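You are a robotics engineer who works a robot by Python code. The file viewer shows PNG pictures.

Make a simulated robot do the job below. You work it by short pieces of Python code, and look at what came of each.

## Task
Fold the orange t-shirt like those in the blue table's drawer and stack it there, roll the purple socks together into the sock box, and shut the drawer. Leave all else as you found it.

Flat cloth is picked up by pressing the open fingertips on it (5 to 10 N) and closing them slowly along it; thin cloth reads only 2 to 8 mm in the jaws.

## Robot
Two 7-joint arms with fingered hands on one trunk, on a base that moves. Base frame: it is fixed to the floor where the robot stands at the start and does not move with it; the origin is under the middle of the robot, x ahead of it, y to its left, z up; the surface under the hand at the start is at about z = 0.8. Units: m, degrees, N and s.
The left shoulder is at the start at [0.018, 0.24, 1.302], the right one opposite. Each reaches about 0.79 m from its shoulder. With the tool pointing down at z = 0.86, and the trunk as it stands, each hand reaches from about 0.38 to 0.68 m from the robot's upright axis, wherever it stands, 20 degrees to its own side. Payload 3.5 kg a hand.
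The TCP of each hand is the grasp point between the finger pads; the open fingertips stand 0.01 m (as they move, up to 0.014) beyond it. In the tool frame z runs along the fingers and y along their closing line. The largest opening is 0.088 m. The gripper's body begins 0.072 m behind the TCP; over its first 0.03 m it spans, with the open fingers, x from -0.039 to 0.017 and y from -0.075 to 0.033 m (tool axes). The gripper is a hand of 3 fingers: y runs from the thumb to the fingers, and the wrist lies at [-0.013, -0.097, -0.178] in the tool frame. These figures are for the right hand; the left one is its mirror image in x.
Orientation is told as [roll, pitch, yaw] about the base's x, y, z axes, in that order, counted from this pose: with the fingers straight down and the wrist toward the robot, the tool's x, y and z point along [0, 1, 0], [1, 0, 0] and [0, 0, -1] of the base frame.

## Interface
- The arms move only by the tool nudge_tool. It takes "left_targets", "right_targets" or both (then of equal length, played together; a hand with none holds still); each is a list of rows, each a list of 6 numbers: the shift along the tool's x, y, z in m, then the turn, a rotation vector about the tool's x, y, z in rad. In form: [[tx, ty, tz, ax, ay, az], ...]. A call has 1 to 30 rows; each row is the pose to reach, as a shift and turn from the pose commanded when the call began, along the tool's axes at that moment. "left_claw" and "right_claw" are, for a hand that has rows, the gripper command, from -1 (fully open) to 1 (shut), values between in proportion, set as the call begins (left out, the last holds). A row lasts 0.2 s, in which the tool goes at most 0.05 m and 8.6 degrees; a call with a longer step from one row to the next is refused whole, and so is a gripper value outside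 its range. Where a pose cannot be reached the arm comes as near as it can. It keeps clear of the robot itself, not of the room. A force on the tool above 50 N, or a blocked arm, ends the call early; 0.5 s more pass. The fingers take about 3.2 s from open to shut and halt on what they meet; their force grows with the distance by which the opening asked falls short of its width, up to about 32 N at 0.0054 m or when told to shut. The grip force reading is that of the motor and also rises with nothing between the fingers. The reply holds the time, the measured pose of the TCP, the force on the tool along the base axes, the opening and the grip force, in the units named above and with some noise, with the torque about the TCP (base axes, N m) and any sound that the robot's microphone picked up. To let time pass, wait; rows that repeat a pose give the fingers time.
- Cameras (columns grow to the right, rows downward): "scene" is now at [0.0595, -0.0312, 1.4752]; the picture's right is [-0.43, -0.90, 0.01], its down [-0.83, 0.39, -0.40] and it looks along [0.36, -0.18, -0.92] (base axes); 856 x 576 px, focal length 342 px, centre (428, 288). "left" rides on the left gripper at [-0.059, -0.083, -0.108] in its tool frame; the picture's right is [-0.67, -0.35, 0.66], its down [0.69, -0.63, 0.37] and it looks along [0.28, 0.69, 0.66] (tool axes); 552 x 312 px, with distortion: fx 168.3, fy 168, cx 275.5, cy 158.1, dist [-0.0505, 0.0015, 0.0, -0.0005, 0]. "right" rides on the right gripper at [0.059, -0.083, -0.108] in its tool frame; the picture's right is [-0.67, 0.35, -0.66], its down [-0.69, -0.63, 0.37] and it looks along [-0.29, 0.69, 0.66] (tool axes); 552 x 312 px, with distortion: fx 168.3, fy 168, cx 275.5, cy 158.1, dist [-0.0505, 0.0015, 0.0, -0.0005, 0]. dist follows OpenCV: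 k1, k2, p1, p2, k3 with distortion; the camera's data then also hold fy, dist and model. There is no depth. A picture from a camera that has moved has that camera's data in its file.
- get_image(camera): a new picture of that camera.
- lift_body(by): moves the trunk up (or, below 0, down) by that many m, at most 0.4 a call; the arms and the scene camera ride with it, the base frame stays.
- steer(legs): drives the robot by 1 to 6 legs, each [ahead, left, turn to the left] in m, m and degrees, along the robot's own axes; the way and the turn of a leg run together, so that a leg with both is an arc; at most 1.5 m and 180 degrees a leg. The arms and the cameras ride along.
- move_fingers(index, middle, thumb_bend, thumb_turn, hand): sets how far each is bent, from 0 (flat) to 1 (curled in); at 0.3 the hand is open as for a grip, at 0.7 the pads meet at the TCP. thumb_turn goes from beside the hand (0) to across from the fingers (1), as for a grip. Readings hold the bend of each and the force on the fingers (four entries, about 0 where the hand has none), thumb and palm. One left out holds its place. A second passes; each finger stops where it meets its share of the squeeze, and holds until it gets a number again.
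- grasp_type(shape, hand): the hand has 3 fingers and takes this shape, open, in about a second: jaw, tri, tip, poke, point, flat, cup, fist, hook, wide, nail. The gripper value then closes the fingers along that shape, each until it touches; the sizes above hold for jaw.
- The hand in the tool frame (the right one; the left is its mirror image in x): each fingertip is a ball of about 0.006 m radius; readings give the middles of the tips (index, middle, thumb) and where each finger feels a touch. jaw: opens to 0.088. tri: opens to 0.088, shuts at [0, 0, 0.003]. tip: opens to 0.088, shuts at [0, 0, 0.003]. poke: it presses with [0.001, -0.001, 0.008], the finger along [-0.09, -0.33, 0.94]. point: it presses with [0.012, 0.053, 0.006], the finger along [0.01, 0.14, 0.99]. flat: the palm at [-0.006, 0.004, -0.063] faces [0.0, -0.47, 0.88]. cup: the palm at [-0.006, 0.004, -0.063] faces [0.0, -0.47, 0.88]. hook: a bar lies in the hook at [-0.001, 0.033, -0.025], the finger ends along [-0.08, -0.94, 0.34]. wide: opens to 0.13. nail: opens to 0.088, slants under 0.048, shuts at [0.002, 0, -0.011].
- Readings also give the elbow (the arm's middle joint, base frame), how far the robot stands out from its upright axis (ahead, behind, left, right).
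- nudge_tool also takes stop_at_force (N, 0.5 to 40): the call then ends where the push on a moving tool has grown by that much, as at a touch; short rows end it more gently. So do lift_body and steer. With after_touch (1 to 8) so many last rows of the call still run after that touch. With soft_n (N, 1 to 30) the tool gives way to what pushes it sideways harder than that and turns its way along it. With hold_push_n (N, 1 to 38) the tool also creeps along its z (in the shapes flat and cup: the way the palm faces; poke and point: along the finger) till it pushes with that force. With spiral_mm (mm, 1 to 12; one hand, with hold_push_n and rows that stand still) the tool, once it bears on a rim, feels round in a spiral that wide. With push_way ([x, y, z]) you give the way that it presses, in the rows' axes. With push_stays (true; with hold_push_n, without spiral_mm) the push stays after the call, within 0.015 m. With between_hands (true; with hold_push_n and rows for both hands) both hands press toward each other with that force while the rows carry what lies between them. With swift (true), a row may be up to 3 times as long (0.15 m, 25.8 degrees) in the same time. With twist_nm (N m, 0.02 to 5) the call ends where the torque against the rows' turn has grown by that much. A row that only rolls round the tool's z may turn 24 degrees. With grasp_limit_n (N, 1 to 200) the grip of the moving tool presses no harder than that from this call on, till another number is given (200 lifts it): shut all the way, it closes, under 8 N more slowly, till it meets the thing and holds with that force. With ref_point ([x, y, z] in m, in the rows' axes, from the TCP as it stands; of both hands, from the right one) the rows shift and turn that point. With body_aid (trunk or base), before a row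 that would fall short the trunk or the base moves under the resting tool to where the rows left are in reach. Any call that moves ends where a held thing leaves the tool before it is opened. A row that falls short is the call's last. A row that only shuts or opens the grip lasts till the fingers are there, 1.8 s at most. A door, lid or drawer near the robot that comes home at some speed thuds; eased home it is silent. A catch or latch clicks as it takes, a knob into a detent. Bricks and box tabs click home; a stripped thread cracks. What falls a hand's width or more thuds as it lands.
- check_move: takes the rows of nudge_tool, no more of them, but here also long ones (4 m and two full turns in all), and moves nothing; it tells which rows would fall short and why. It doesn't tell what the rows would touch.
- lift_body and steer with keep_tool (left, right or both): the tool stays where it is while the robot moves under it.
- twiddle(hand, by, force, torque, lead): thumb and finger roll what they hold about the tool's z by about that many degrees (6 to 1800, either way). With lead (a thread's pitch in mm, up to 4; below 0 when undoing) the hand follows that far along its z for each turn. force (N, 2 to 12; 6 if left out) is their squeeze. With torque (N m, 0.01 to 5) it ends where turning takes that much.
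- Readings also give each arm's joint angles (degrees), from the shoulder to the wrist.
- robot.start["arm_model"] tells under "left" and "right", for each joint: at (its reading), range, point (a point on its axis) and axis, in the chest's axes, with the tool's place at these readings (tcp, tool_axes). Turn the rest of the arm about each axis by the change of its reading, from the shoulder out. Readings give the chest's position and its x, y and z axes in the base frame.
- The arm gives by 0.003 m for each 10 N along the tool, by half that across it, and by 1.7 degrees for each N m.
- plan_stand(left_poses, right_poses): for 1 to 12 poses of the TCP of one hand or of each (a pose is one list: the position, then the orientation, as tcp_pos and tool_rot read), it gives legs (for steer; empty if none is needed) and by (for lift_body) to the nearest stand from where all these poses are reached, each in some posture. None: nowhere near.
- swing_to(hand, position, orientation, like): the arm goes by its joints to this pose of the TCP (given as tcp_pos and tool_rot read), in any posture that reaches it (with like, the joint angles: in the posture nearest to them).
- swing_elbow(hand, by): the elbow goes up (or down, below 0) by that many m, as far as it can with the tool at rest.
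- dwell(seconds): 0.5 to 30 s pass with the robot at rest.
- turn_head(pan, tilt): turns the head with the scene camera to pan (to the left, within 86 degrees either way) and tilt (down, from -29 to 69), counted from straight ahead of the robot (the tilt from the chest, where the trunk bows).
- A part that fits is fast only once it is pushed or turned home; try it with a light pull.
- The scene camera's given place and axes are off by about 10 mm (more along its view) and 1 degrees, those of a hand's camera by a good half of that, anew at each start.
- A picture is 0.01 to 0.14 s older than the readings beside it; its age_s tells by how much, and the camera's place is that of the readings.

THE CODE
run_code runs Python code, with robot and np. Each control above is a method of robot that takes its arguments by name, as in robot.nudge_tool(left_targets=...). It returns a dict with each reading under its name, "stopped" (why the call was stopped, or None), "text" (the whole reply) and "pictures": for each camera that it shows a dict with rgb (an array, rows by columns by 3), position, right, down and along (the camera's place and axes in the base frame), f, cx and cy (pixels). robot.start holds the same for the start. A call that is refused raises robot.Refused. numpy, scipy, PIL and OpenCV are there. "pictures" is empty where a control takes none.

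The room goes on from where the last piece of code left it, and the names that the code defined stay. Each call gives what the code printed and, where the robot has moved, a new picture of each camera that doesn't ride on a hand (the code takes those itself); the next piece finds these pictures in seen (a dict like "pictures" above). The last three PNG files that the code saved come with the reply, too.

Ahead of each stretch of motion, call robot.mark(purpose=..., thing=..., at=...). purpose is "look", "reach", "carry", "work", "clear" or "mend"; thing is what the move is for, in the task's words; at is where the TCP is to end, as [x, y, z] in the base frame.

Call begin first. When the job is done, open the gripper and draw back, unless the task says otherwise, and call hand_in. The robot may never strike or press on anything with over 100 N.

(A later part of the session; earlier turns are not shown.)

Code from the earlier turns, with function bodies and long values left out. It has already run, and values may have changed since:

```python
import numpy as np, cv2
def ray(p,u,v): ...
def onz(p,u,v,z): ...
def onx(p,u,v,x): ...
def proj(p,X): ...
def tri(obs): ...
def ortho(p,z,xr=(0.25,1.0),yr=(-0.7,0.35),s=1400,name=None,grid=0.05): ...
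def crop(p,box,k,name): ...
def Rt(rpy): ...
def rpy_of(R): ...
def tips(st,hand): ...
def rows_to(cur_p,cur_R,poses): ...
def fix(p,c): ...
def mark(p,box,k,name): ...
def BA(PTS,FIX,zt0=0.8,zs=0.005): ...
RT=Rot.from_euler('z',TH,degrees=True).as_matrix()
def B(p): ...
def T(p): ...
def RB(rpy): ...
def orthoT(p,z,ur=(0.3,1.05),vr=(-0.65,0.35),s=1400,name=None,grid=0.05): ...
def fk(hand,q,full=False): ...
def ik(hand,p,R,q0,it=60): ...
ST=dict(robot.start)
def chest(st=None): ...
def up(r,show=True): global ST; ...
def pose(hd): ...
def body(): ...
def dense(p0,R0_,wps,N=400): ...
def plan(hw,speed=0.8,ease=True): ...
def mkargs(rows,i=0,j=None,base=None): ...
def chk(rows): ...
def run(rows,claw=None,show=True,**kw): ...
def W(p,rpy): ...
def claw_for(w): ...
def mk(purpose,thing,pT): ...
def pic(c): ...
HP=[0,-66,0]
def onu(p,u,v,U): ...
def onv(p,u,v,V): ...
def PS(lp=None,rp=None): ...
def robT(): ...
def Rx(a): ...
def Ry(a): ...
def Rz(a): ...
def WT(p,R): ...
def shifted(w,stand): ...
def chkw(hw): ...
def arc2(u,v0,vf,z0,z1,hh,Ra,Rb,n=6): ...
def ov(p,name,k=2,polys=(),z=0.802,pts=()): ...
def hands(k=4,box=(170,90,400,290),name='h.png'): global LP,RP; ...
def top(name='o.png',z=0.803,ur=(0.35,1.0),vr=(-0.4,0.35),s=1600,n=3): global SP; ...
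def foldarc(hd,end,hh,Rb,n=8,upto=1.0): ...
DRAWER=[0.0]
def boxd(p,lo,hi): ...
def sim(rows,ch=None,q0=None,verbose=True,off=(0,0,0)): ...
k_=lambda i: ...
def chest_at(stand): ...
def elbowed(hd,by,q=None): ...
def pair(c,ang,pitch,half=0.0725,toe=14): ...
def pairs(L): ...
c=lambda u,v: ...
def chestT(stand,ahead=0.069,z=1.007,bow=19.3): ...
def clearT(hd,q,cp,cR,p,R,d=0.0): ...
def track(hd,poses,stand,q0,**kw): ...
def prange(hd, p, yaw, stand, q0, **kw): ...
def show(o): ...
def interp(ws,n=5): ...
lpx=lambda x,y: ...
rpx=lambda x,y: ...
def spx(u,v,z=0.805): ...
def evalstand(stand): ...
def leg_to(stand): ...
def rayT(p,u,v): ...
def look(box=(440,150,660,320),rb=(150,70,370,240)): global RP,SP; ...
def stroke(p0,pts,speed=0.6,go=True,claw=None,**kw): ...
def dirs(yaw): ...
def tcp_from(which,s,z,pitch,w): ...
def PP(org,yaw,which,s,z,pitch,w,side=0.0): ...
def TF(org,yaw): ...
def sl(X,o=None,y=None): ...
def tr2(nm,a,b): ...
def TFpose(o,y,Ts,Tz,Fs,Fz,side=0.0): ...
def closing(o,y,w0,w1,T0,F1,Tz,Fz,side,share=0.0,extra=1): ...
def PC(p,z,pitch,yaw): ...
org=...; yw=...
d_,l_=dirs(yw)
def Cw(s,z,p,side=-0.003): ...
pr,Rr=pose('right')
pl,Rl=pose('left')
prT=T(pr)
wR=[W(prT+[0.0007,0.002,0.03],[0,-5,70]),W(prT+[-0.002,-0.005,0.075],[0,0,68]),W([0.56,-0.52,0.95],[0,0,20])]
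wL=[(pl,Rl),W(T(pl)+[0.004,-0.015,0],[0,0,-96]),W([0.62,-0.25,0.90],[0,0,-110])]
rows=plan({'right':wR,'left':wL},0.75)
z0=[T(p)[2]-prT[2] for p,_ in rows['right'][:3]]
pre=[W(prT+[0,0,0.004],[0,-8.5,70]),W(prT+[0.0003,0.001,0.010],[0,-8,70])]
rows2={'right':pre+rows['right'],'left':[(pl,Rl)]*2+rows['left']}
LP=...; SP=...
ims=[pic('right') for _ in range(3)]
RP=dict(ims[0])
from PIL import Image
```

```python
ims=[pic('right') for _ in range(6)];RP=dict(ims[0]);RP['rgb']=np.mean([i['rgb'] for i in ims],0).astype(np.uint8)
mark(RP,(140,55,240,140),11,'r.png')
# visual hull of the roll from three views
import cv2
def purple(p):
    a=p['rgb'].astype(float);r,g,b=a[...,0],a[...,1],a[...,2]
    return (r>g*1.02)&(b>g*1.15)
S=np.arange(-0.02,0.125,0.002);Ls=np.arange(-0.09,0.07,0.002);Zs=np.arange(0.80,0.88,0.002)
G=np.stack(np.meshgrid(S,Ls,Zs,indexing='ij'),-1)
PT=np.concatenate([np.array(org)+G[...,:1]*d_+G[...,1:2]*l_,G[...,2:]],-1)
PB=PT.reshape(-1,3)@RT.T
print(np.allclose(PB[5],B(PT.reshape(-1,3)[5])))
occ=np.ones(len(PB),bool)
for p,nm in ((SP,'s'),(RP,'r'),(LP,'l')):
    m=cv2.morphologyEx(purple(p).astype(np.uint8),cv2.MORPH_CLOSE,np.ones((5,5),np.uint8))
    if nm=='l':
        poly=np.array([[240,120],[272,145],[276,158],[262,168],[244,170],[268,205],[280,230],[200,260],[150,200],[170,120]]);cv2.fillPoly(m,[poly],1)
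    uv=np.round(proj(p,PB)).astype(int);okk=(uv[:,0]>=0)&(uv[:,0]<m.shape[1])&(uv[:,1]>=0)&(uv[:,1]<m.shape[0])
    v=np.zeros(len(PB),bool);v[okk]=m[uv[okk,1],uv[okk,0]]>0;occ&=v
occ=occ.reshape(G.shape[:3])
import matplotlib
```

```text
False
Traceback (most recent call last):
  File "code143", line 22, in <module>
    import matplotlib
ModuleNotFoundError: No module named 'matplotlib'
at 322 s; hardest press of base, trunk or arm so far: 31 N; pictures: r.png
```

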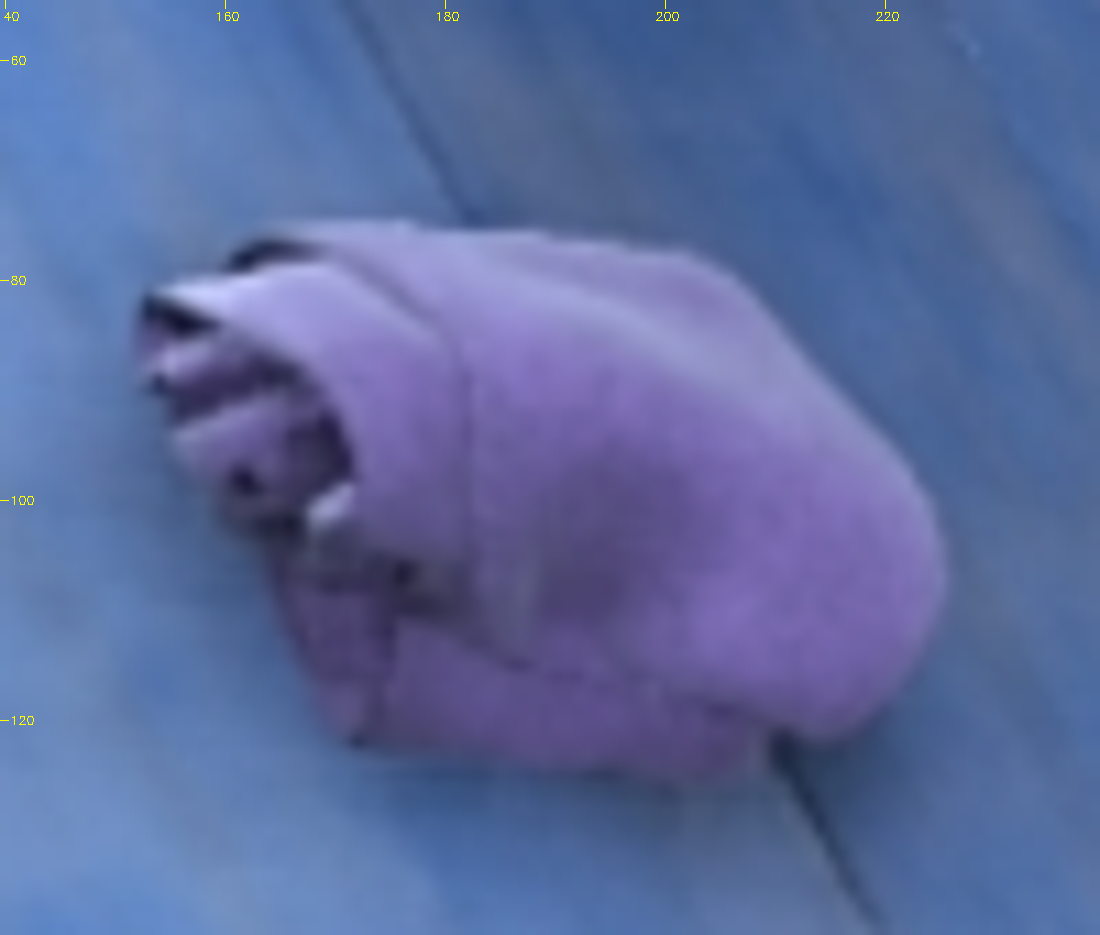

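```python
def hull(views,S,Ls,Zs,o,y):
    d,l=dirs(y);G=np.stack(np.meshgrid(S,Ls,Zs,indexing='ij'),-1)
    PT=np.concatenate([np.array(o)+G[...,:1]*d+G[...,1:2]*l,G[...,2:]],-1).reshape(-1,3)
    b0=B([0,0,0]);M=np.array([B(e)-b0 for e in np.eye(3)]);PB=PT@M+b0
    occ=np.ones(len(PB),bool)
    for p,poly in views:
        m=cv2.morphologyEx(purple(p).astype(np.uint8),cv2.MORPH_CLOSE,np.ones((5,5),np.uint8))
        if poly is not None: cv2.fillPoly(m,[np.array(poly)],1)
        uv=np.round(proj(p,PB)).astype(int);okk=(uv[:,0]>=0)&(uv[:,0]<m.shape[1])&(uv[:,1]>=0)&(uv[:,1]<m.shape[0])
        v=np.zeros(len(PB),bool);v[okk]=m[uv[okk,1],uv[okk,0]]>0;occ&=v
    return occ.reshape(G.shape[:3])
def purple(p):
    a=p['rgb'].astype(float);r,g,b=a[...,0],a[...,1],a[...,2]
    return (r>g*0.97)&(b>g*1.12)
occ=hull([(SP,None),(RP,None),(LP,[[240,120],[272,145],[276,158],[262,168],[244,170],[268,205],[280,230],[200,260],[150,200],[170,120]])],S,Ls,Zs,org,yw)
H=np.where(occ.any(2),(occ*Zs).max(2),0)
print('side\\s',' '.join('%3d'%round(s*1000) for s in S[::2]))
for j in range(0,len(Ls),3): print('%5d '%round(Ls[j]*1000),' '.join(('%3d'%round((H[i,j]-0.8)*1000) if H[i,j]>0 else '  .') for i in range(0,len(S),2)))
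```

```text
side\s -20 -16 -12  -8  -4   0   4   8  12  16  20  24  28  32  36  40  44  48  52  56  60  64  68  72  76  80  84  88  92  96 100 104 108 112 116 120 124
  -90    .   .   .   .   .   .   .   .   .   .   .   .   .   .   .   .   .   .   .   .   .   .   .   .   .   .   .   .   .   .   .   .   .   .   .   .   .
  -84    .   .   .   .   .   .   .   .   .   .   .   .   .   .   .   .   .   .   .   0   2   4   6   6   4   4   2   0   .   .   .   .   .   .   .   .   .
  -78    .   .   .   .   .   .   .   .   .   .   .   .   .   .   .   .   .   0  10  12  14  16  12  12  10   8   6   4   2   .   .   .   .   .   .   .   .
  -72    .   .   .   .   .   .   .   .   .   .   .   .   .   .   .   .  18  20  22  24  22  22  20  18  14  12  12  10   6   2   .   .   .   .   .   .   .
  -66    .   .   .   .   .   .   .   .   .   .   .   .   .   .  26  28  30  32  32  32  30  26  24  22  20  18  16  14  12   8   2   .   .   .   .   .   .
  -60    .   .   .   .   .   .   .   .   .   .   .   .  26  36  38  40  42  40  38  36  34  32  28  26  24  22  20  18  16  12   4   .   .   .   .   .   .
  -54    .   .   .   .   .   .   .   .   .   .  24  44  46  48  48  48  46  46  44  40  38  36  32  30  28  26  24  22  20  14   8   .   .   .   .   .   .
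  -48    .   .   .   .   .   .   .   .   .  42  46  50  52  54  54  54  52  50  46  44  42  40  38  36  32  30  28  28  24  18  12   .   .   .   .   .   .
  -42    .   .   .   .   .   .   .   .  34  46  52  56  56  58  58  58  56  54  52  50  48  46  42  40  38  36  36  32  28  20   .   .   .   .   .   .   .
  -36    .   .   .   .   .   .   .   .  40  50  56  60  62  64  64  64  62  58  56  54  50  48  48  46  44  42  38  36  32  26   .   .   .   .   .   .   .
  -30    .   .   .   .   .   .   .   .  46  56  62  66  66  68  68  68  64  62  60  58  56  54  54  52  48  44  42  34  30   .   .   .   .   .   .   .   .
  -24    .   .   .   .   .   .   .   .  50  60  68  70  72  74  74  72  70  68  66  64  62  54  54  50  48  46  42  36  32  28   .   .   .   .   .   .   .
  -18    .   .   .   .   .   .   .   .  56  66  72  76  76  78  78  76  76  74  70  68  66  60  58  54  48  44  40  36  32   .   .   .   .   .   .   .   .
  -12    .   .   .   .   .   .   .   .  62  72  78  78  78  78  78  78  78  76  72  70  66  60  56  52  48  44  40  34  32  14   .   .   .   .   .   .   .
   -6    .   .   .   .   .   .   .   .  68  76  78  78  78  78  78  78  78  78  72  68  64  60  56  50  46  44  40  34  24  16   .   .   .   .   .   .   .
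    0    .   .   .   .   .   .   .   .  72  78  78  78  78  78  78  78  78  76  72  68  62  58  56  50  46  38  34  30  24  20   .   .   .   .   .   .   .
    6    .   .   .   .   .   .   .   .  78  78  78  78  78  78  78  78  78  74  72  66  62  58  50  46  42  36  32  28  24   .   .   .   .   .   .   .   .
   12    .   .   .   .   .   .   .   .   .  78  78  78  78  78  78  78  78  74  68  62  58  52  48  44  42  36  32  28  22   .   .   .   .   .   .   .   .
   18    .   .   .   .   .   .   .   .   .  78  78  78  78  78  78  78  74  70  64  60  58  52  48  44  38  34  30  24   .   .   .   .   .   .   .   .   .
   24    .   .   .   .   .   .   .   .   .  34  78  78  78  78  78  76  74  68  64  60  54  50  46  38  34  28  22   .   .   .   .   .   .   .   .   .   .
   30    .   .   .   .   .   .   .   .   .   .   .   .   .  48  50  52  70  66  60  56  48  44  38  32  28  20  16   .   .   .   .   .   .   .   .   .   .
   36    .   .   .   .   .   .   .   .   .   .   .   .   .   .   .  26  32  38  54  48  42  38  30  26   .   .   .   .   .   .   .   .   .   .   .   .   .
   42    .   .   .   .   .   .   .   .   .   .   .   .   .   .   .   .   .   .   .  38  34  28  22   .   .   .   .   .   .   .   .   .   .   .   .   .   .
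   48    .   .   .   .   .   .   .   .   .   .   .   .   .   .   .   .   .   .   .   .   .   .   .   .   .   .   .   .   .   .   .   .   .   .   .   .   .
   54    .   .   .   .   .   .   .   .   .   .   .   .   .   .   .   .   .   .   .   .   .   .   .   .   .   .   .   .   .   .   .   .   .   .   .   .   .
   60    .   .   .   .   .   .   .   .   .   .   .   .   .   .   .   .   .   .   .   .   .   .   .   .   .   .   .   .   .   .   .   .   .   .   .   .   .
   66    .   .   .   .   .   .   .   .   .   .   .   .   .   .   .   .   .   .   .   .   .   .   .   .   .   .   .   .   .   .   .   .   .   .   .   .   .
at 322 s; hardest press of base, trunk or arm so far: 31 N; pictures: none, as the robot has not moved
```

```python
# calibration check with the right tips as they stood at the release
for s,z,sd in [(0.0276,0.8228,-0.0037),(0.1021,0.8333,0.001)]:
    print(proj(SP,B([*(np.array(org)+s*d_+sd*l_),z])).round(1))
print([proj(SP,x).round(1) for x in tips(robot.start if False else ST,'left')])
ywL=-110
def LT(ts,tz,fs,fz,sd=-0.002): return TFpose(org,ywL,-ts,tz,-fs,fz,-sd)
def TFL():
    t=[T(x) for x in tips(ST,'left')];f=(t[0]+t[1])/2
    print('L thumb (s,side,z)',sl(t[2]),'fingers',sl(f),ST.get('left_finger forces'))
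g,w,pi=LT(0.1035,0.829,0.0045,0.814);print(T(g[0]).round(4),w,pi)
gT=T(g[0])
wL=[W(gT+[0.003,0.022,0.072],[0,5,ywL]),W(gT+[0,0,0.04],[0,pi,ywL]),g]
rows=plan({'left':wL},0.45)
print(len(rows['left']),chk(rows),sim(rows)['ok'])
for p,R in rows['left']: print(sl(T(p+R@np.array([0,0.05,0.002]))),sl(T(p+R@np.array([0,-0.05,0.002]))))
```

```text
[402.  197.3]
[344.5 195.5]
[array([334.8, 176.8]), array([338. , 169.2]), array([243.4, 174.9])]
[ 0.6191 -0.3489  0.8245] 0.08812991560967182 8.043433784858784
check 9 rows: every row is in reach
left worst [0.    0.015 8.   ] clear (np.float64(0.118), 8, 'cam') q [ 98.  40. -63.  79. 125. -85. -10.] elbow [ 0.56 -0.02  0.99]
9 True True
[0.0873 0.0268 0.8974] [0.1873 0.0269 0.8986]
[0.0693 0.019  0.8961] [0.1692 0.0191 0.8992]
[0.0511 0.0118 0.8943] [0.151  0.0118 0.8995]
[0.0328 0.0051 0.8916] [0.1325 0.0051 0.8992]
[0.0161 0.0002 0.8828] [0.1156 0.0002 0.8933]
[ 0.0061 -0.0017  0.8651] [ 0.1053 -0.0017  0.8779]
[ 0.0043 -0.002   0.845 ] [ 0.1034 -0.002   0.859 ]
[ 0.0043 -0.002   0.8253] [ 0.1034 -0.002   0.8393]
[ 0.0043 -0.002   0.8155] [ 0.1034 -0.002   0.8295]
at 324 s; hardest press of base, trunk or arm so far: 31 N; pictures: scene
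```

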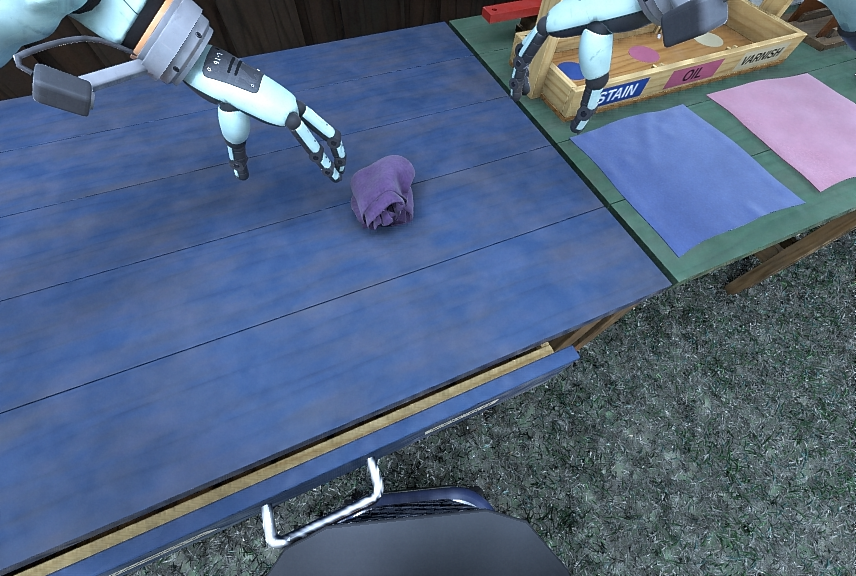

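```python
mk('reach','purple socks',gT)
r=run(rows);TFL()
def lookL(box=(300,120,460,280),lb=(150,60,400,280),k=7):
    global SP,LP,RP
    ims=[pic('scene') for _ in range(3)];SP=dict(ims[0]);SP['rgb']=np.mean([i['rgb'] for i in ims],0).astype(np.uint8)
    ims=[pic('left') for _ in range(2)];LP=dict(ims[0]);LP['rgb']=np.mean([i['rgb'] for i in ims],0).astype(np.uint8)
    mark(SP,box,k,'c.png');mark(LP,lb,4,'l.png')
lookL()
```

```text
t 327.2 stopped: None
  left T [ 0.6196 -0.3488  0.8259] [   0.2    7.7 -110.1] F [-1.0, -1.0, 0.5] w 0.0817 gf 0.0 q [98.1, 40.9, -63.5, 79.7, 125.5, -84.7, -10.5] elb [ 0.56 -0.01  0.99]
  right T [ 0.5604 -0.5198  0.9502] [-0.3  0.2 20. ] F [2.1, 0.0, 2.2] w 0.063 gf 0.2 q [88.0, 69.4, -38.9, 106.4, 112.5, -93.3, 46.7] elb [ 0.25 -0.71  1.02]
  * left joints allow a turn about the tool's z of: [60.0, -150.0]
  * hardest press of base, trunk or arm so far: 31 N
  * stops so far: 1
L thumb (s,side,z) [ 0.1034 -0.0021  0.831 ] fingers [ 0.006  -0.0046  0.816 ] [0.0, 0.0, 0.0, 0.1, 0.1, 0.0]
at 328 s; hardest press of base, trunk or arm so far: 31 N; pictures: scene, c.png, l.png
```

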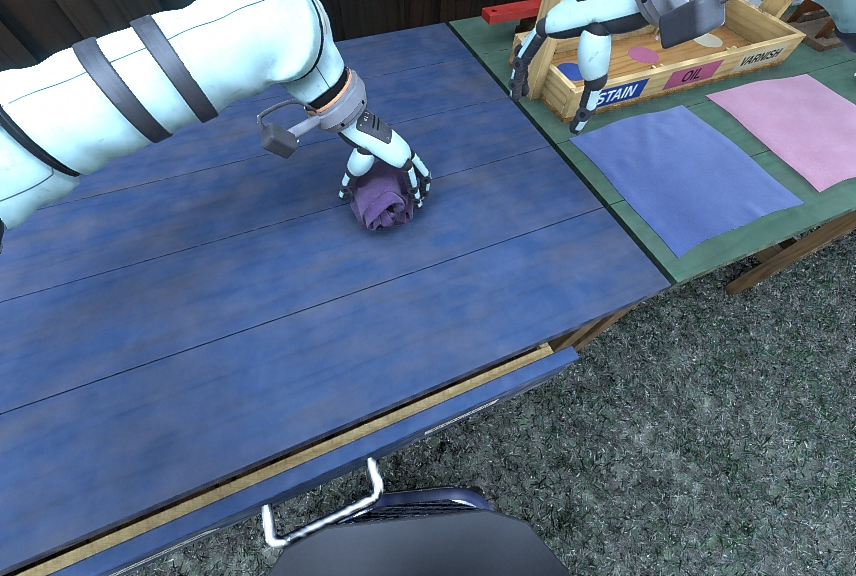

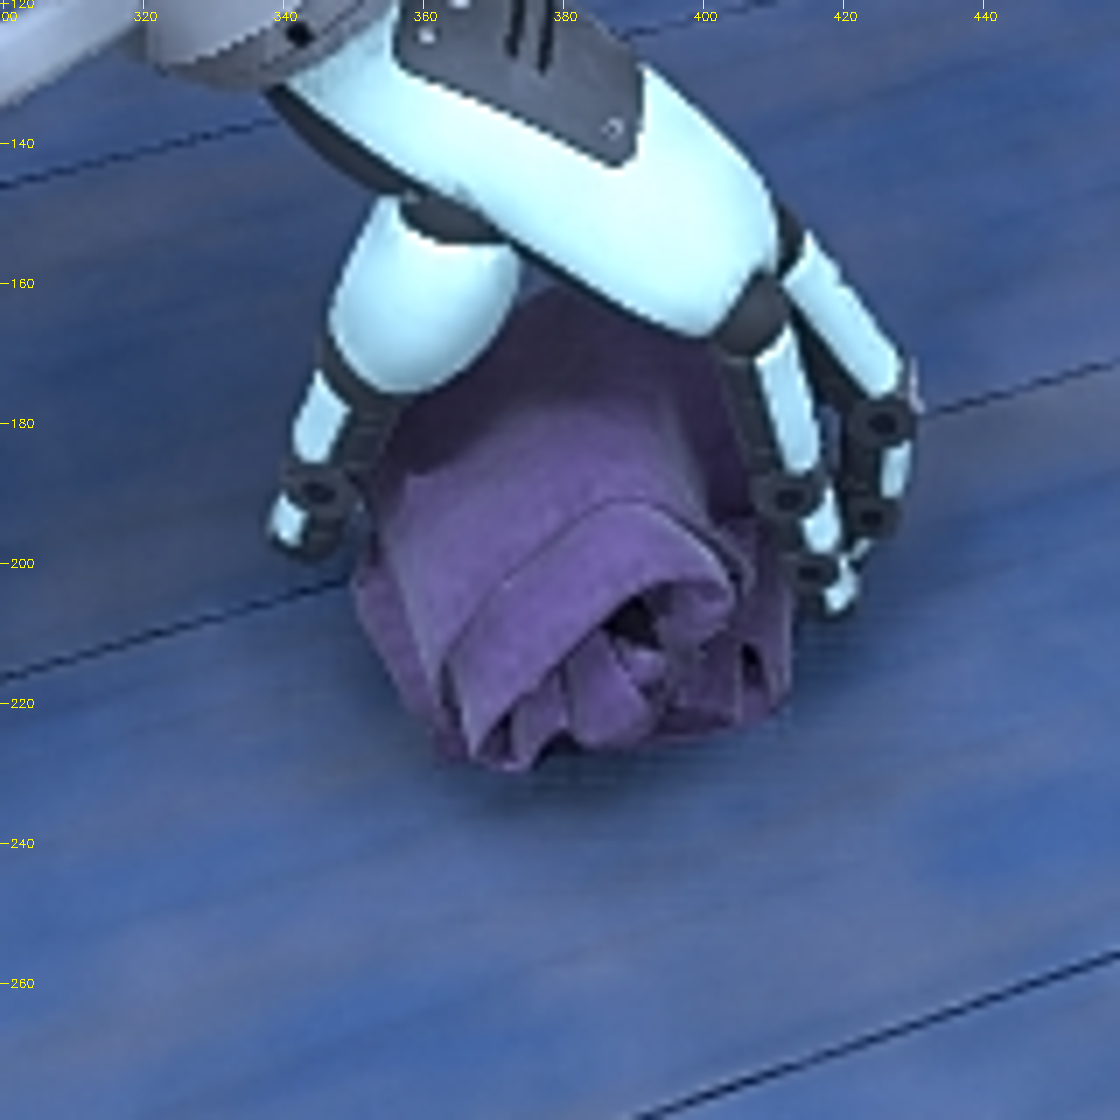

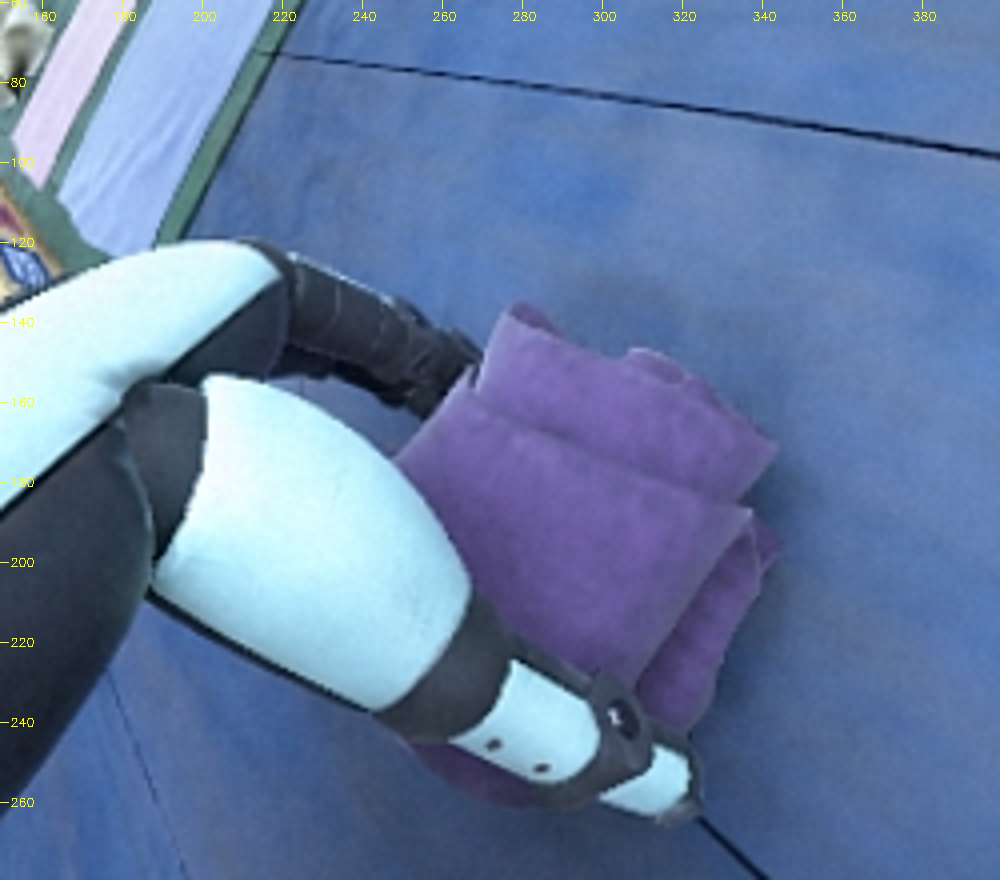

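```python
for nm,a,b in [('outer front',(362,214),(337,187)),('inner front',(366.5,227),(343.5,172)),('low cuff corner',(362,226),(345,197)),('top cuff far',(350.5,203),(326,230)),('top cuff far2',(350.5,203),(322,240)),('top cuff near',(360,221),(340,200)),('inner rear',(404,205),(277,137)),('outer top',(392,191),(267,157))]:
    X,e=tri([(SP,*a),(LP,*b)]);print(nm,sl(T(X)),e)
ims=[pic('right') for _ in range(4)];RP=dict(ims[0]);RP['rgb']=np.mean([i['rgb'] for i in ims],0).astype(np.uint8)
mark(RP,(140,45,260,145),9,'r.png')
```

```text
outer front [0.0798 0.0352 0.8349] [0.0027, 0.0027]
inner front [0.0735 0.0448 0.8234] [0.0002, 0.0002]
low cuff corner [0.0824 0.0319 0.8091] [0.0011, 0.0011]
top cuff far [0.0954 0.0129 0.8318] [0.002, 0.002]
top cuff far2 [0.0974 0.003  0.8214] [0.0017, 0.0017]
top cuff near [0.084  0.0292 0.8163] [0.0008, 0.0008]
inner rear [0.0247 0.0274 0.843 ] [0.0001, 0.0001]
outer top [0.0393 0.0145 0.8532] [0.0012, 0.0012]
at 330 s; hardest press of base, trunk or arm so far: 31 N; pictures: r.png
```

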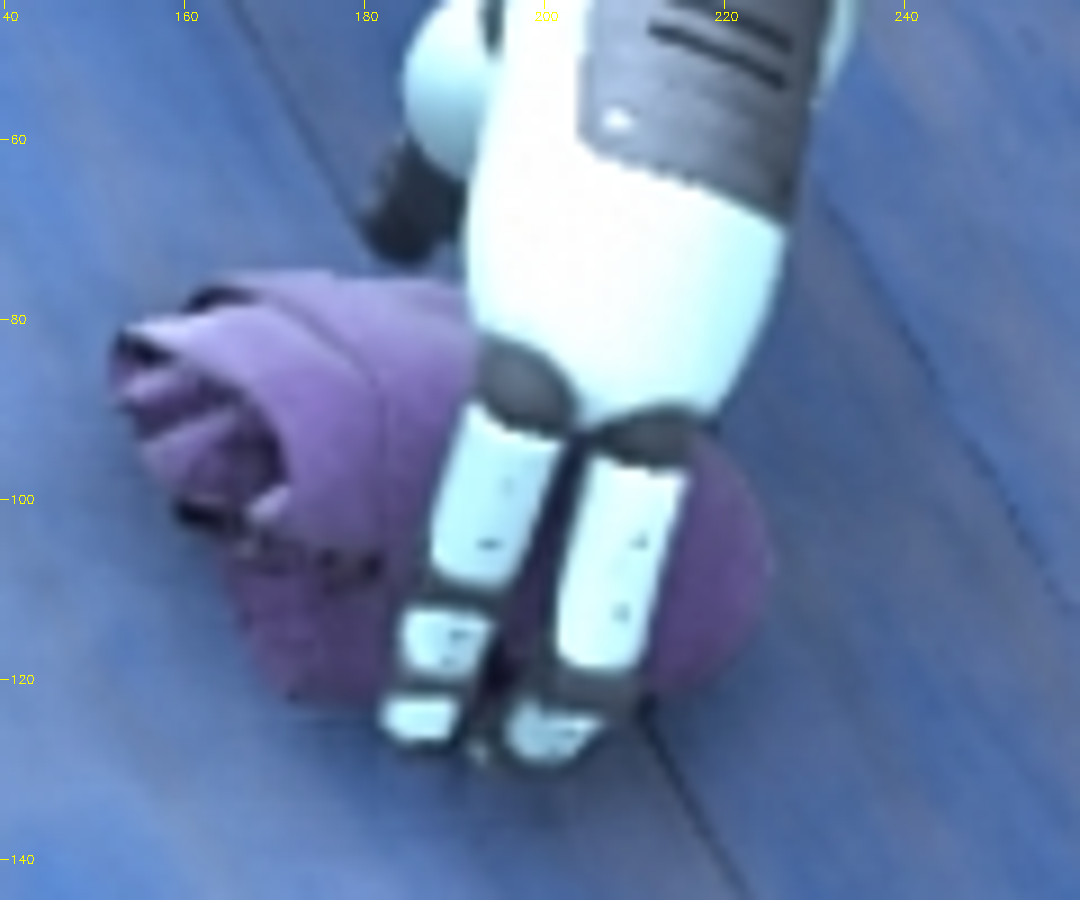

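```python
seq=[];n=7
for k in range(1,n+1):
    t=k/n;L=0.099-0.038*t
    ts=0.1035-0.012*min(1,t*1.4);tz=0.829-0.001*t;fz=0.814+0.003*t
    fs=ts-np.sqrt(L*L-(tz-fz)**2)
    p,w,pi=LT(ts,tz,fs,fz,-0.002+0.004*min(1,t*3));seq.append(p)
print(w,pi)
rows={'left':seq}
if chk(rows) and sim(rows)['ok']:
    mk('reach','purple socks',T(seq[-1][0]))
    r=run(rows,claw={'left':claw_for(0.05)});TFL();lookL()
```

```text
0.049 9.449582741484665
check 7 rows: every row is in reach
left worst [0.    0.008 0.   ] clear (np.float64(0.118), 0, 'cam') q [ 99.  41. -65.  81. 125. -86.  -9.] elbow [ 0.56 -0.01  0.99]
t 333.5 stopped: None
  left T [ 0.6174 -0.3405  0.825 ] [   0.     9.7 -109.8] F [-1.0, -2.3, -1.1] w 0.0231 gf 2.5 q [98.6, 41.8, -64.5, 81.3, 125.3, -85.7, -8.6] elb [ 0.56 -0.01  1.  ]
  right T [ 0.5603 -0.5199  0.9502] [-0.3  0.2 20. ] F [2.1, 0.2, 2.0] w 0.063 gf 0.0 q [88.0, 69.4, -38.9, 106.4, 112.5, -93.3, 46.7] elb [ 0.25 -0.71  1.02]
  * left joints allow a turn about the tool's z of: [60.0, -150.0]
  * hardest press of base, trunk or arm so far: 31 N
  * stops so far: 1
L thumb (s,side,z) [0.0719 0.0027 0.8266] fingers [0.0436 0.0004 0.8191] [0.0, 0.1, 0.0, 0.0, 0.0, 0.0]
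at 334 s; hardest press of base, trunk or arm so far: 31 N; pictures: scene, c.png, l.png
```

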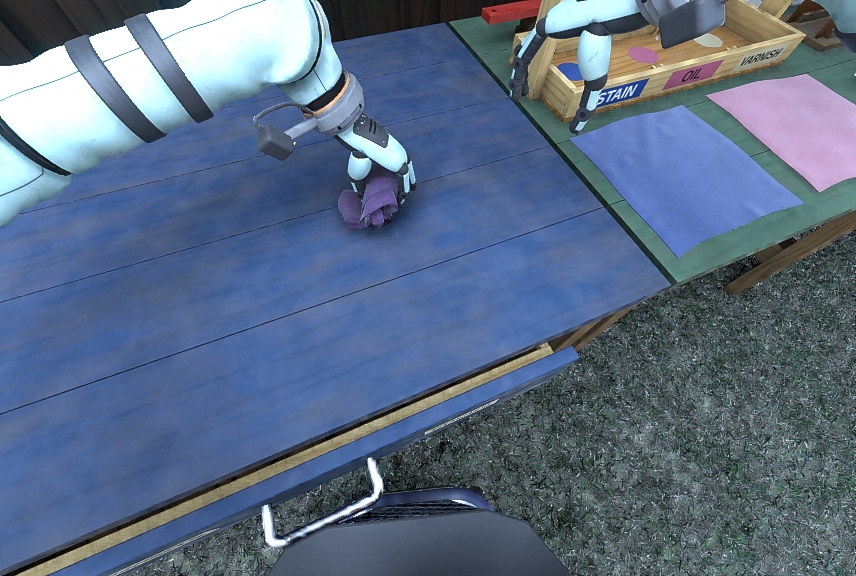

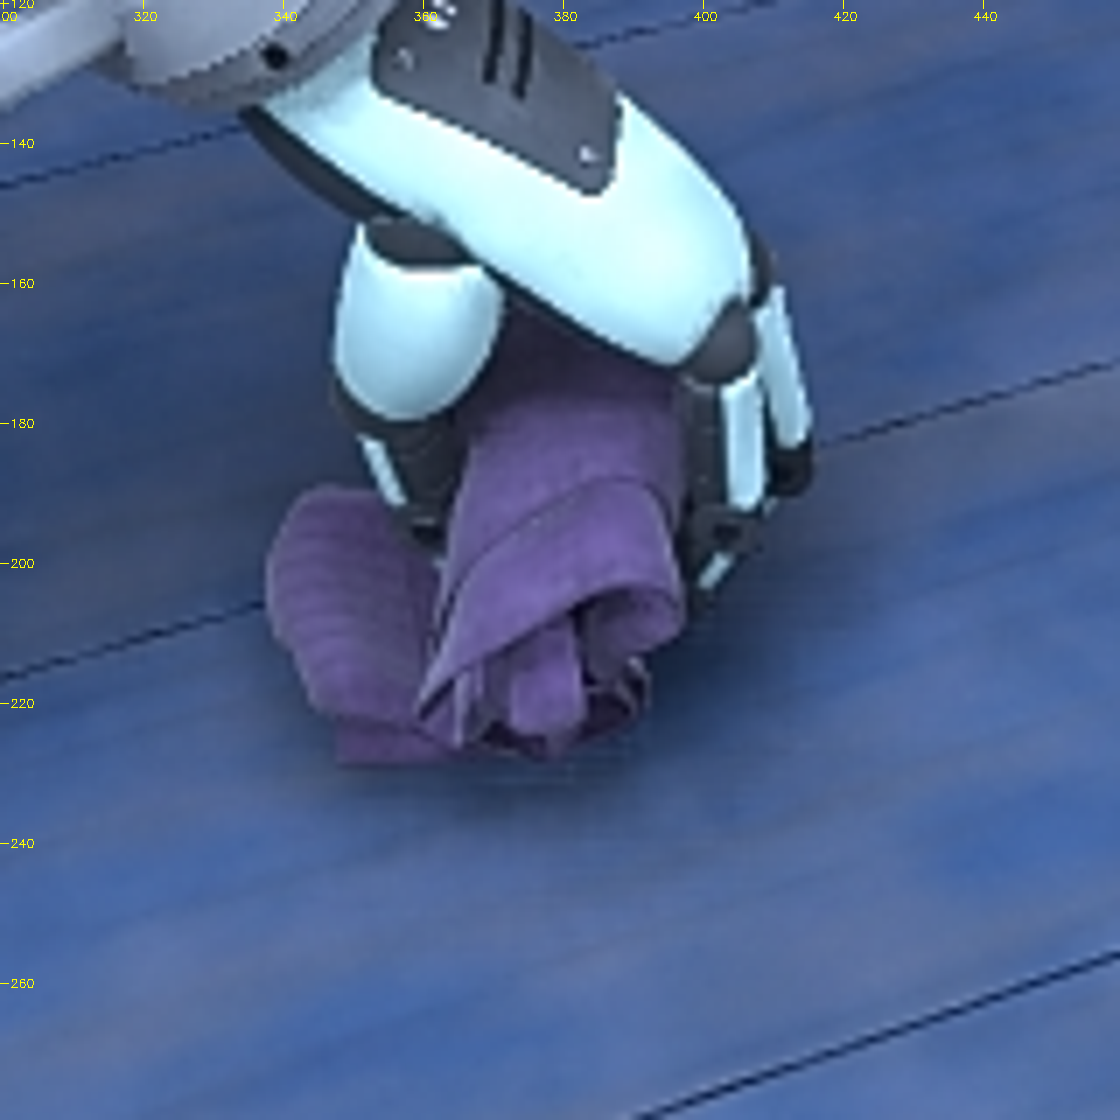

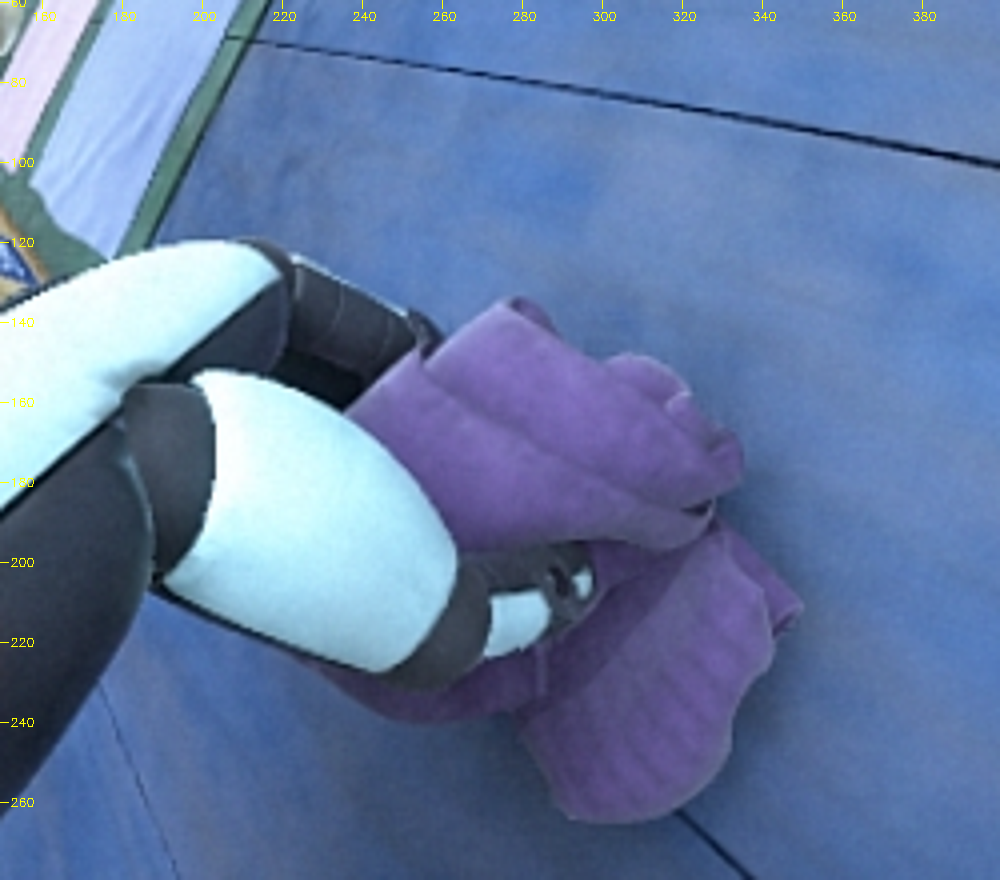

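```python
print(HP, robT())
import os;print([f for f in os.listdir('.') if f.endswith('png')])
```

```text
[0, -66, 0] (array([ 0.0582, -0.1751]), -18.1)
['o3.png', 'left0.png', 'r.png', 'a.png', 'c0.png', 'h0.png', 'c.png', 's.png', 'h.png', 'h2.png', 'o1.png', 'right0.png', 'l.png', 'scene0.png', 'o2.png', 'o.png', 'b.png']
at 334 s; hardest press of base, trunk or arm so far: 31 N; pictures: none, as the robot has not moved
```

```python
qR=ST['right_joint angles'];qL=ST['left_joint angles']
for u0,v0,dd in [(-0.34,-0.05,0.28),(-0.36,-0.05,0.30),(-0.36,0.03,0.30),(-0.36,-0.12,0.30),(-0.39,-0.05,0.33)]:
    st=(u0,v0,0)
    DRAWER[0]=0.042
    wsR=[([u0+0.584,v0-0.172,0.95],[0,0,38]),([0.22,-0.19,0.82],[0,-40,10]),([0.258,-0.163,0.731],HP),([0.3095,-0.163,0.7135],HP)]
    o=track('right',interp(wsR),st,qR);print(st,dd,'\n R grasp',show(o))
    o2=track('right',interp([wsR[-1],([0.3515-dd,-0.163,0.7135],HP)],8),st,o[-1][0]);print(' R pull',show(o2))
    DRAWER[0]=0.042
    for yy in (-90,-65,-40,-10):
        uc=(0.16+0.347-dd+0.373)/2
        wsL=[([u0+0.583,v0+0.016,0.95],[0,10,-92]),([uc,-0.04,0.80],[0,10,yy]),([uc,-0.065,0.685],[0,10,yy])]
        o=track('left',interp(wsL),st,qL);print('  L',yy,show(o))
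for n in ['o.png','o1.png','o2.png','o3.png','a.png','b.png','s.png']:
    print(n,Image.open(n).size,os.path.getmtime(n))
```

```text
(-0.34, -0.05, 0) 0.28 
 R grasp err 0.000 clear (np.float64(0.175), 'w2') q [ 44.  31. -51.  90. -54. -68. 126.] elbow [-0.07 -0.39  0.76]
 R pull err 0.000 clear (np.float64(0.175), 'w2') q [ 16.  37. -63. 123. -67. -87. 122.] elbow [-0.22 -0.44  0.74]
  L -90 err 0.000 clear (np.float64(0.022), 'w2') q [ 92.  19. -65.  42. 117. -77. -34.] elbow [0.08 0.16 0.92]
  L -65 err 0.000 clear (np.float64(0.038), 'w2') q [ 92.  26. -73.  57. 104. -64.  -0.] elbow [0.08 0.2  0.93]
  L -40 err 0.000 clear (np.float64(0.054), 'w2') q [ 96.  28. -83.  66.  91. -59.  39.] elbow [0.09 0.21 0.95]
  L -10 err 0.000 clear (np.float64(0.068), 'w2') q [103.  26. -93.  68.  85. -65.  83.] elbow [0.09 0.19 0.98]
(-0.36, -0.05, 0) 0.3 
 R grasp err 0.000 clear (np.float64(0.175), 'w2') q [ 46.  29. -48.  85. -56. -64. 126.] elbow [-0.08 -0.38  0.76]
 R pull err 0.000 clear (np.float64(0.175), 'w2') q [ 13.  36. -61. 123. -70. -84. 121.] elbow [-0.25 -0.44  0.73]
  L -90 err 0.000 clear (np.float64(0.031), 'w2') q [ 94.  16. -65.  34. 119. -78. -38.] elbow [0.06 0.15 0.93]
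  L -65 err 0.000 clear (np.float64(0.048), 'w2') q [ 93.  24. -72.  52. 106. -64.  -4.] elbow [0.06 0.19 0.93]
  L -40 err 0.000 clear (np.float64(0.064), 'w2') q [ 96.  27. -82.  62.  92. -59.  35.] elbow [0.07 0.2  0.95]
  L -10 err 0.000 clear (np.float64(0.078), 'w2') q [102.  25. -93.  65.  86. -64.  80.] elbow [0.07 0.18 0.97]
(-0.36, 0.03, 0) 0.3 
 R grasp err 0.000 clear (np.float64(0.175), 'w2') q [ 31.  24. -23.  89. -80. -37. 122.] elbow [-0.15 -0.31  0.73]
 R pull err 0.000 clear (np.float64(0.175), 'w2') q [-10.  32. -32. 126. -94. -51. 127.] elbow [-0.37 -0.35  0.76]
  L -90 err 0.032 clear (np.float64(0.047), 'w2') q [100.   3. -74.  19. 127. -73. -42.] elbow [0.04 0.15 0.94]
  L -65 err 0.000 clear (np.float64(0.048), 'w2') q [ 98.   5. -72.  27. 109. -64. -10.] elbow [0.05 0.17 0.94]
  L -40 err 0.000 clear (np.float64(0.064), 'w2') q [100.  11. -83.  42.  97. -58.  32.] elbow [0.06 0.19 0.95]
  L -10 err 0.000 clear (np.float64(0.078), 'w2') q [105.   8. -94.  44.  93. -64.  75.] elbow [0.06 0.17 0.96]
(-0.36, -0.12, 0) 0.3 
 R grasp err 0.000 clear (np.float64(0.175), 'w2') q [ 57.  24. -63.  79. -43. -80. 132.] elbow [-0.04 -0.41  0.78]
 R pull err 0.000 clear (np.float64(0.175), 'w2') q [  30.   28.  -77.  116.  -55. -104.  122.] elbow [-0.18 -0.46  0.72]
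  L -90 err 0.000 clear (np.float64(0.031), 'w2') q [ 89.  28. -63.  48. 119. -80. -36.] elbow [0.06 0.15 0.92]
  L -65 err 0.000 clear (np.float64(0.048), 'w2') q [ 88.  35. -70.  62. 106. -65.  -6.] elbow [0.06 0.18 0.93]
  L -40 err 0.000 clear (np.float64(0.064), 'w2') q [ 92.  38. -79.  71.  92. -59.  32.] elbow [0.06 0.19 0.95]
  L -10 err 0.000 clear (np.float64(0.078), 'w2') q [ 99.  37. -90.  75.  82. -64.  78.] elbow [0.07 0.18 0.97]
(-0.39, -0.05, 0) 0.33 
 R grasp err 0.000 clear (np.float64(0.175), 'w2') q [ 48.  26. -45.  78. -61. -58. 127.] elbow [-0.1  -0.36  0.76]
 R pull err 0.000 clear (np.float64(0.175), 'w2') q [ 10.  34. -57. 123. -74. -79. 119.] elbow [-0.3  -0.43  0.73]
  L -90 err 0.002 clear (np.float64(0.046), 'w2') q [ 98.   6. -63.  11. 124. -81. -50.] elbow [0.02 0.09 0.94]
  L -65 err 0.000 clear (np.float64(0.062), 'w2') q [ 94.  20. -71.  44. 108. -65.  -9.] elbow [0.03 0.17 0.93]
  L -40 err 0.000 clear (np.float64(0.078), 'w2') q [ 96.  24. -81.  55.  95. -58.  30.] elbow [0.04 0.18 0.95]
  L -10 err 0.000 clear (np.float64(0.093), 'w2') q [102.  23. -92.  59.  88. -63.  75.] elbow [0.04 0.17 0.97]
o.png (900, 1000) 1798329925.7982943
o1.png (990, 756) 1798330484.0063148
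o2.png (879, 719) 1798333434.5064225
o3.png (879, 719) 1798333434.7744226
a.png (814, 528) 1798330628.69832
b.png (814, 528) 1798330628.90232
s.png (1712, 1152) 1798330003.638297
at 334 s; hardest press of base, trunk or arm so far: 31 N; pictures: none, as the robot has not moved
```

View o2.png

```text
The path o2.png is not an absolute path, it should start with `/`. Maybe you meant /o2.png?
```

```python
Image.open('o1.png').copy().save('v1.png');Image.open('o2.png').copy().save('v2.png')
print(os.getcwd())
```

```text
/workdir/runs/start0
at 334 s; hardest press of base, trunk or arm so far: 31 N; pictures: v1.png, v2.png
```

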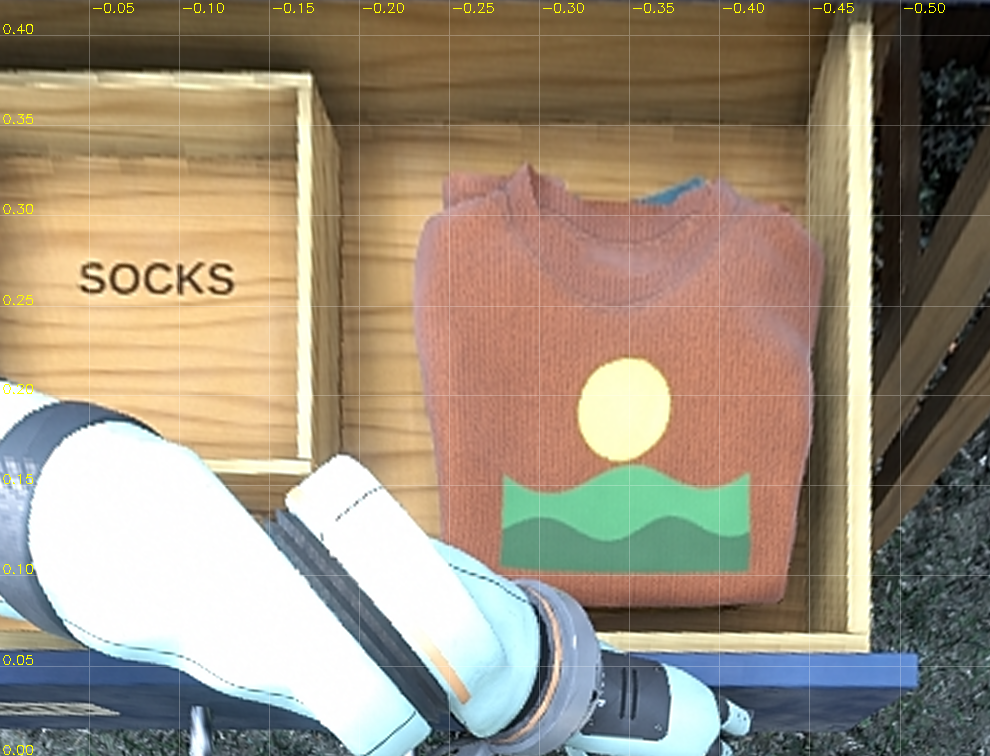

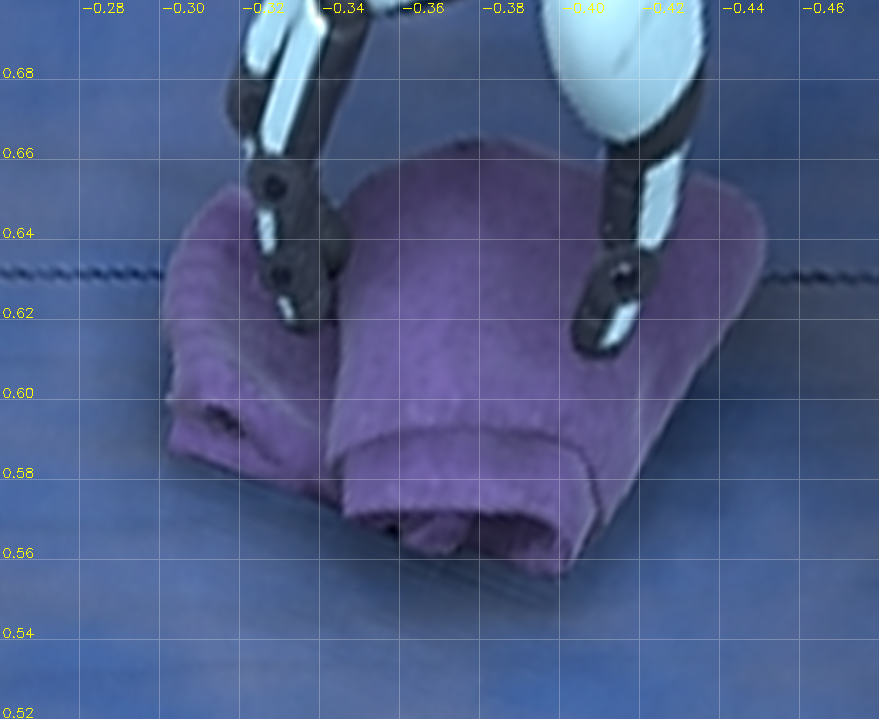

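```python
pl,Rl=pose('left');plT=T(pl)
wL=[W(plT+[*(0.012*d_),0.04],[0,9.7,-110]),W(plT+[*(0.03*d_),0.09],[0,9.7,-104]),W([0.628,-0.29,0.945],[0,9.7,-85])]
rows=plan({'left':wL},0.5)
rows={'left':[(pl,Rl)]*3+rows['left']}
if chk(rows) and sim(rows)['ok']:
    mk('carry','purple socks',T(wL[-1][0]))
    r=run(rows,claw={'left':1});TFL();lookL(box=(220,30,440,250),k=5)
```

```text
check 13 rows: every row is in reach
left worst [ 0.     0.036 12.   ] clear (np.float64(0.12), 0, 'cam') q [111.  56. -67.  91. 130. -88.  20.] elbow [0.55 0.05 1.08]
t 337.1 stopped: None
  left T [ 0.6281 -0.2897  0.9448] [ -0.2   9.7 -85.3] F [1.6, -1.1, -0.4] w 0.0126 gf 32.0 q [110.9, 56.2, -65.6, 90.6, 130.3, -88.9, 19.9] elb [0.55 0.05 1.08]
  right T [ 0.5605 -0.5196  0.9502] [-0.3  0.2 20. ] F [2.3, 0.0, 2.1] w 0.063 gf 0.0 q [88.0, 69.4, -38.9, 106.3, 112.5, -93.3, 46.6] elb [ 0.25 -0.71  1.02]
  * left joints allow a turn about the tool's z of: [50.0, -140.0]
  * hardest press of base, trunk or arm so far: 31 N
  * stops so far: 1
L thumb (s,side,z) [0.1187 0.0101 0.9454] fingers [0.1024 0.0026 0.9402] [0.0, 0.0, 0.1, 0.1, 0.0, 0.1]
at 337 s; hardest press of base, trunk or arm so far: 31 N; pictures: scene, c.png, l.png
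```

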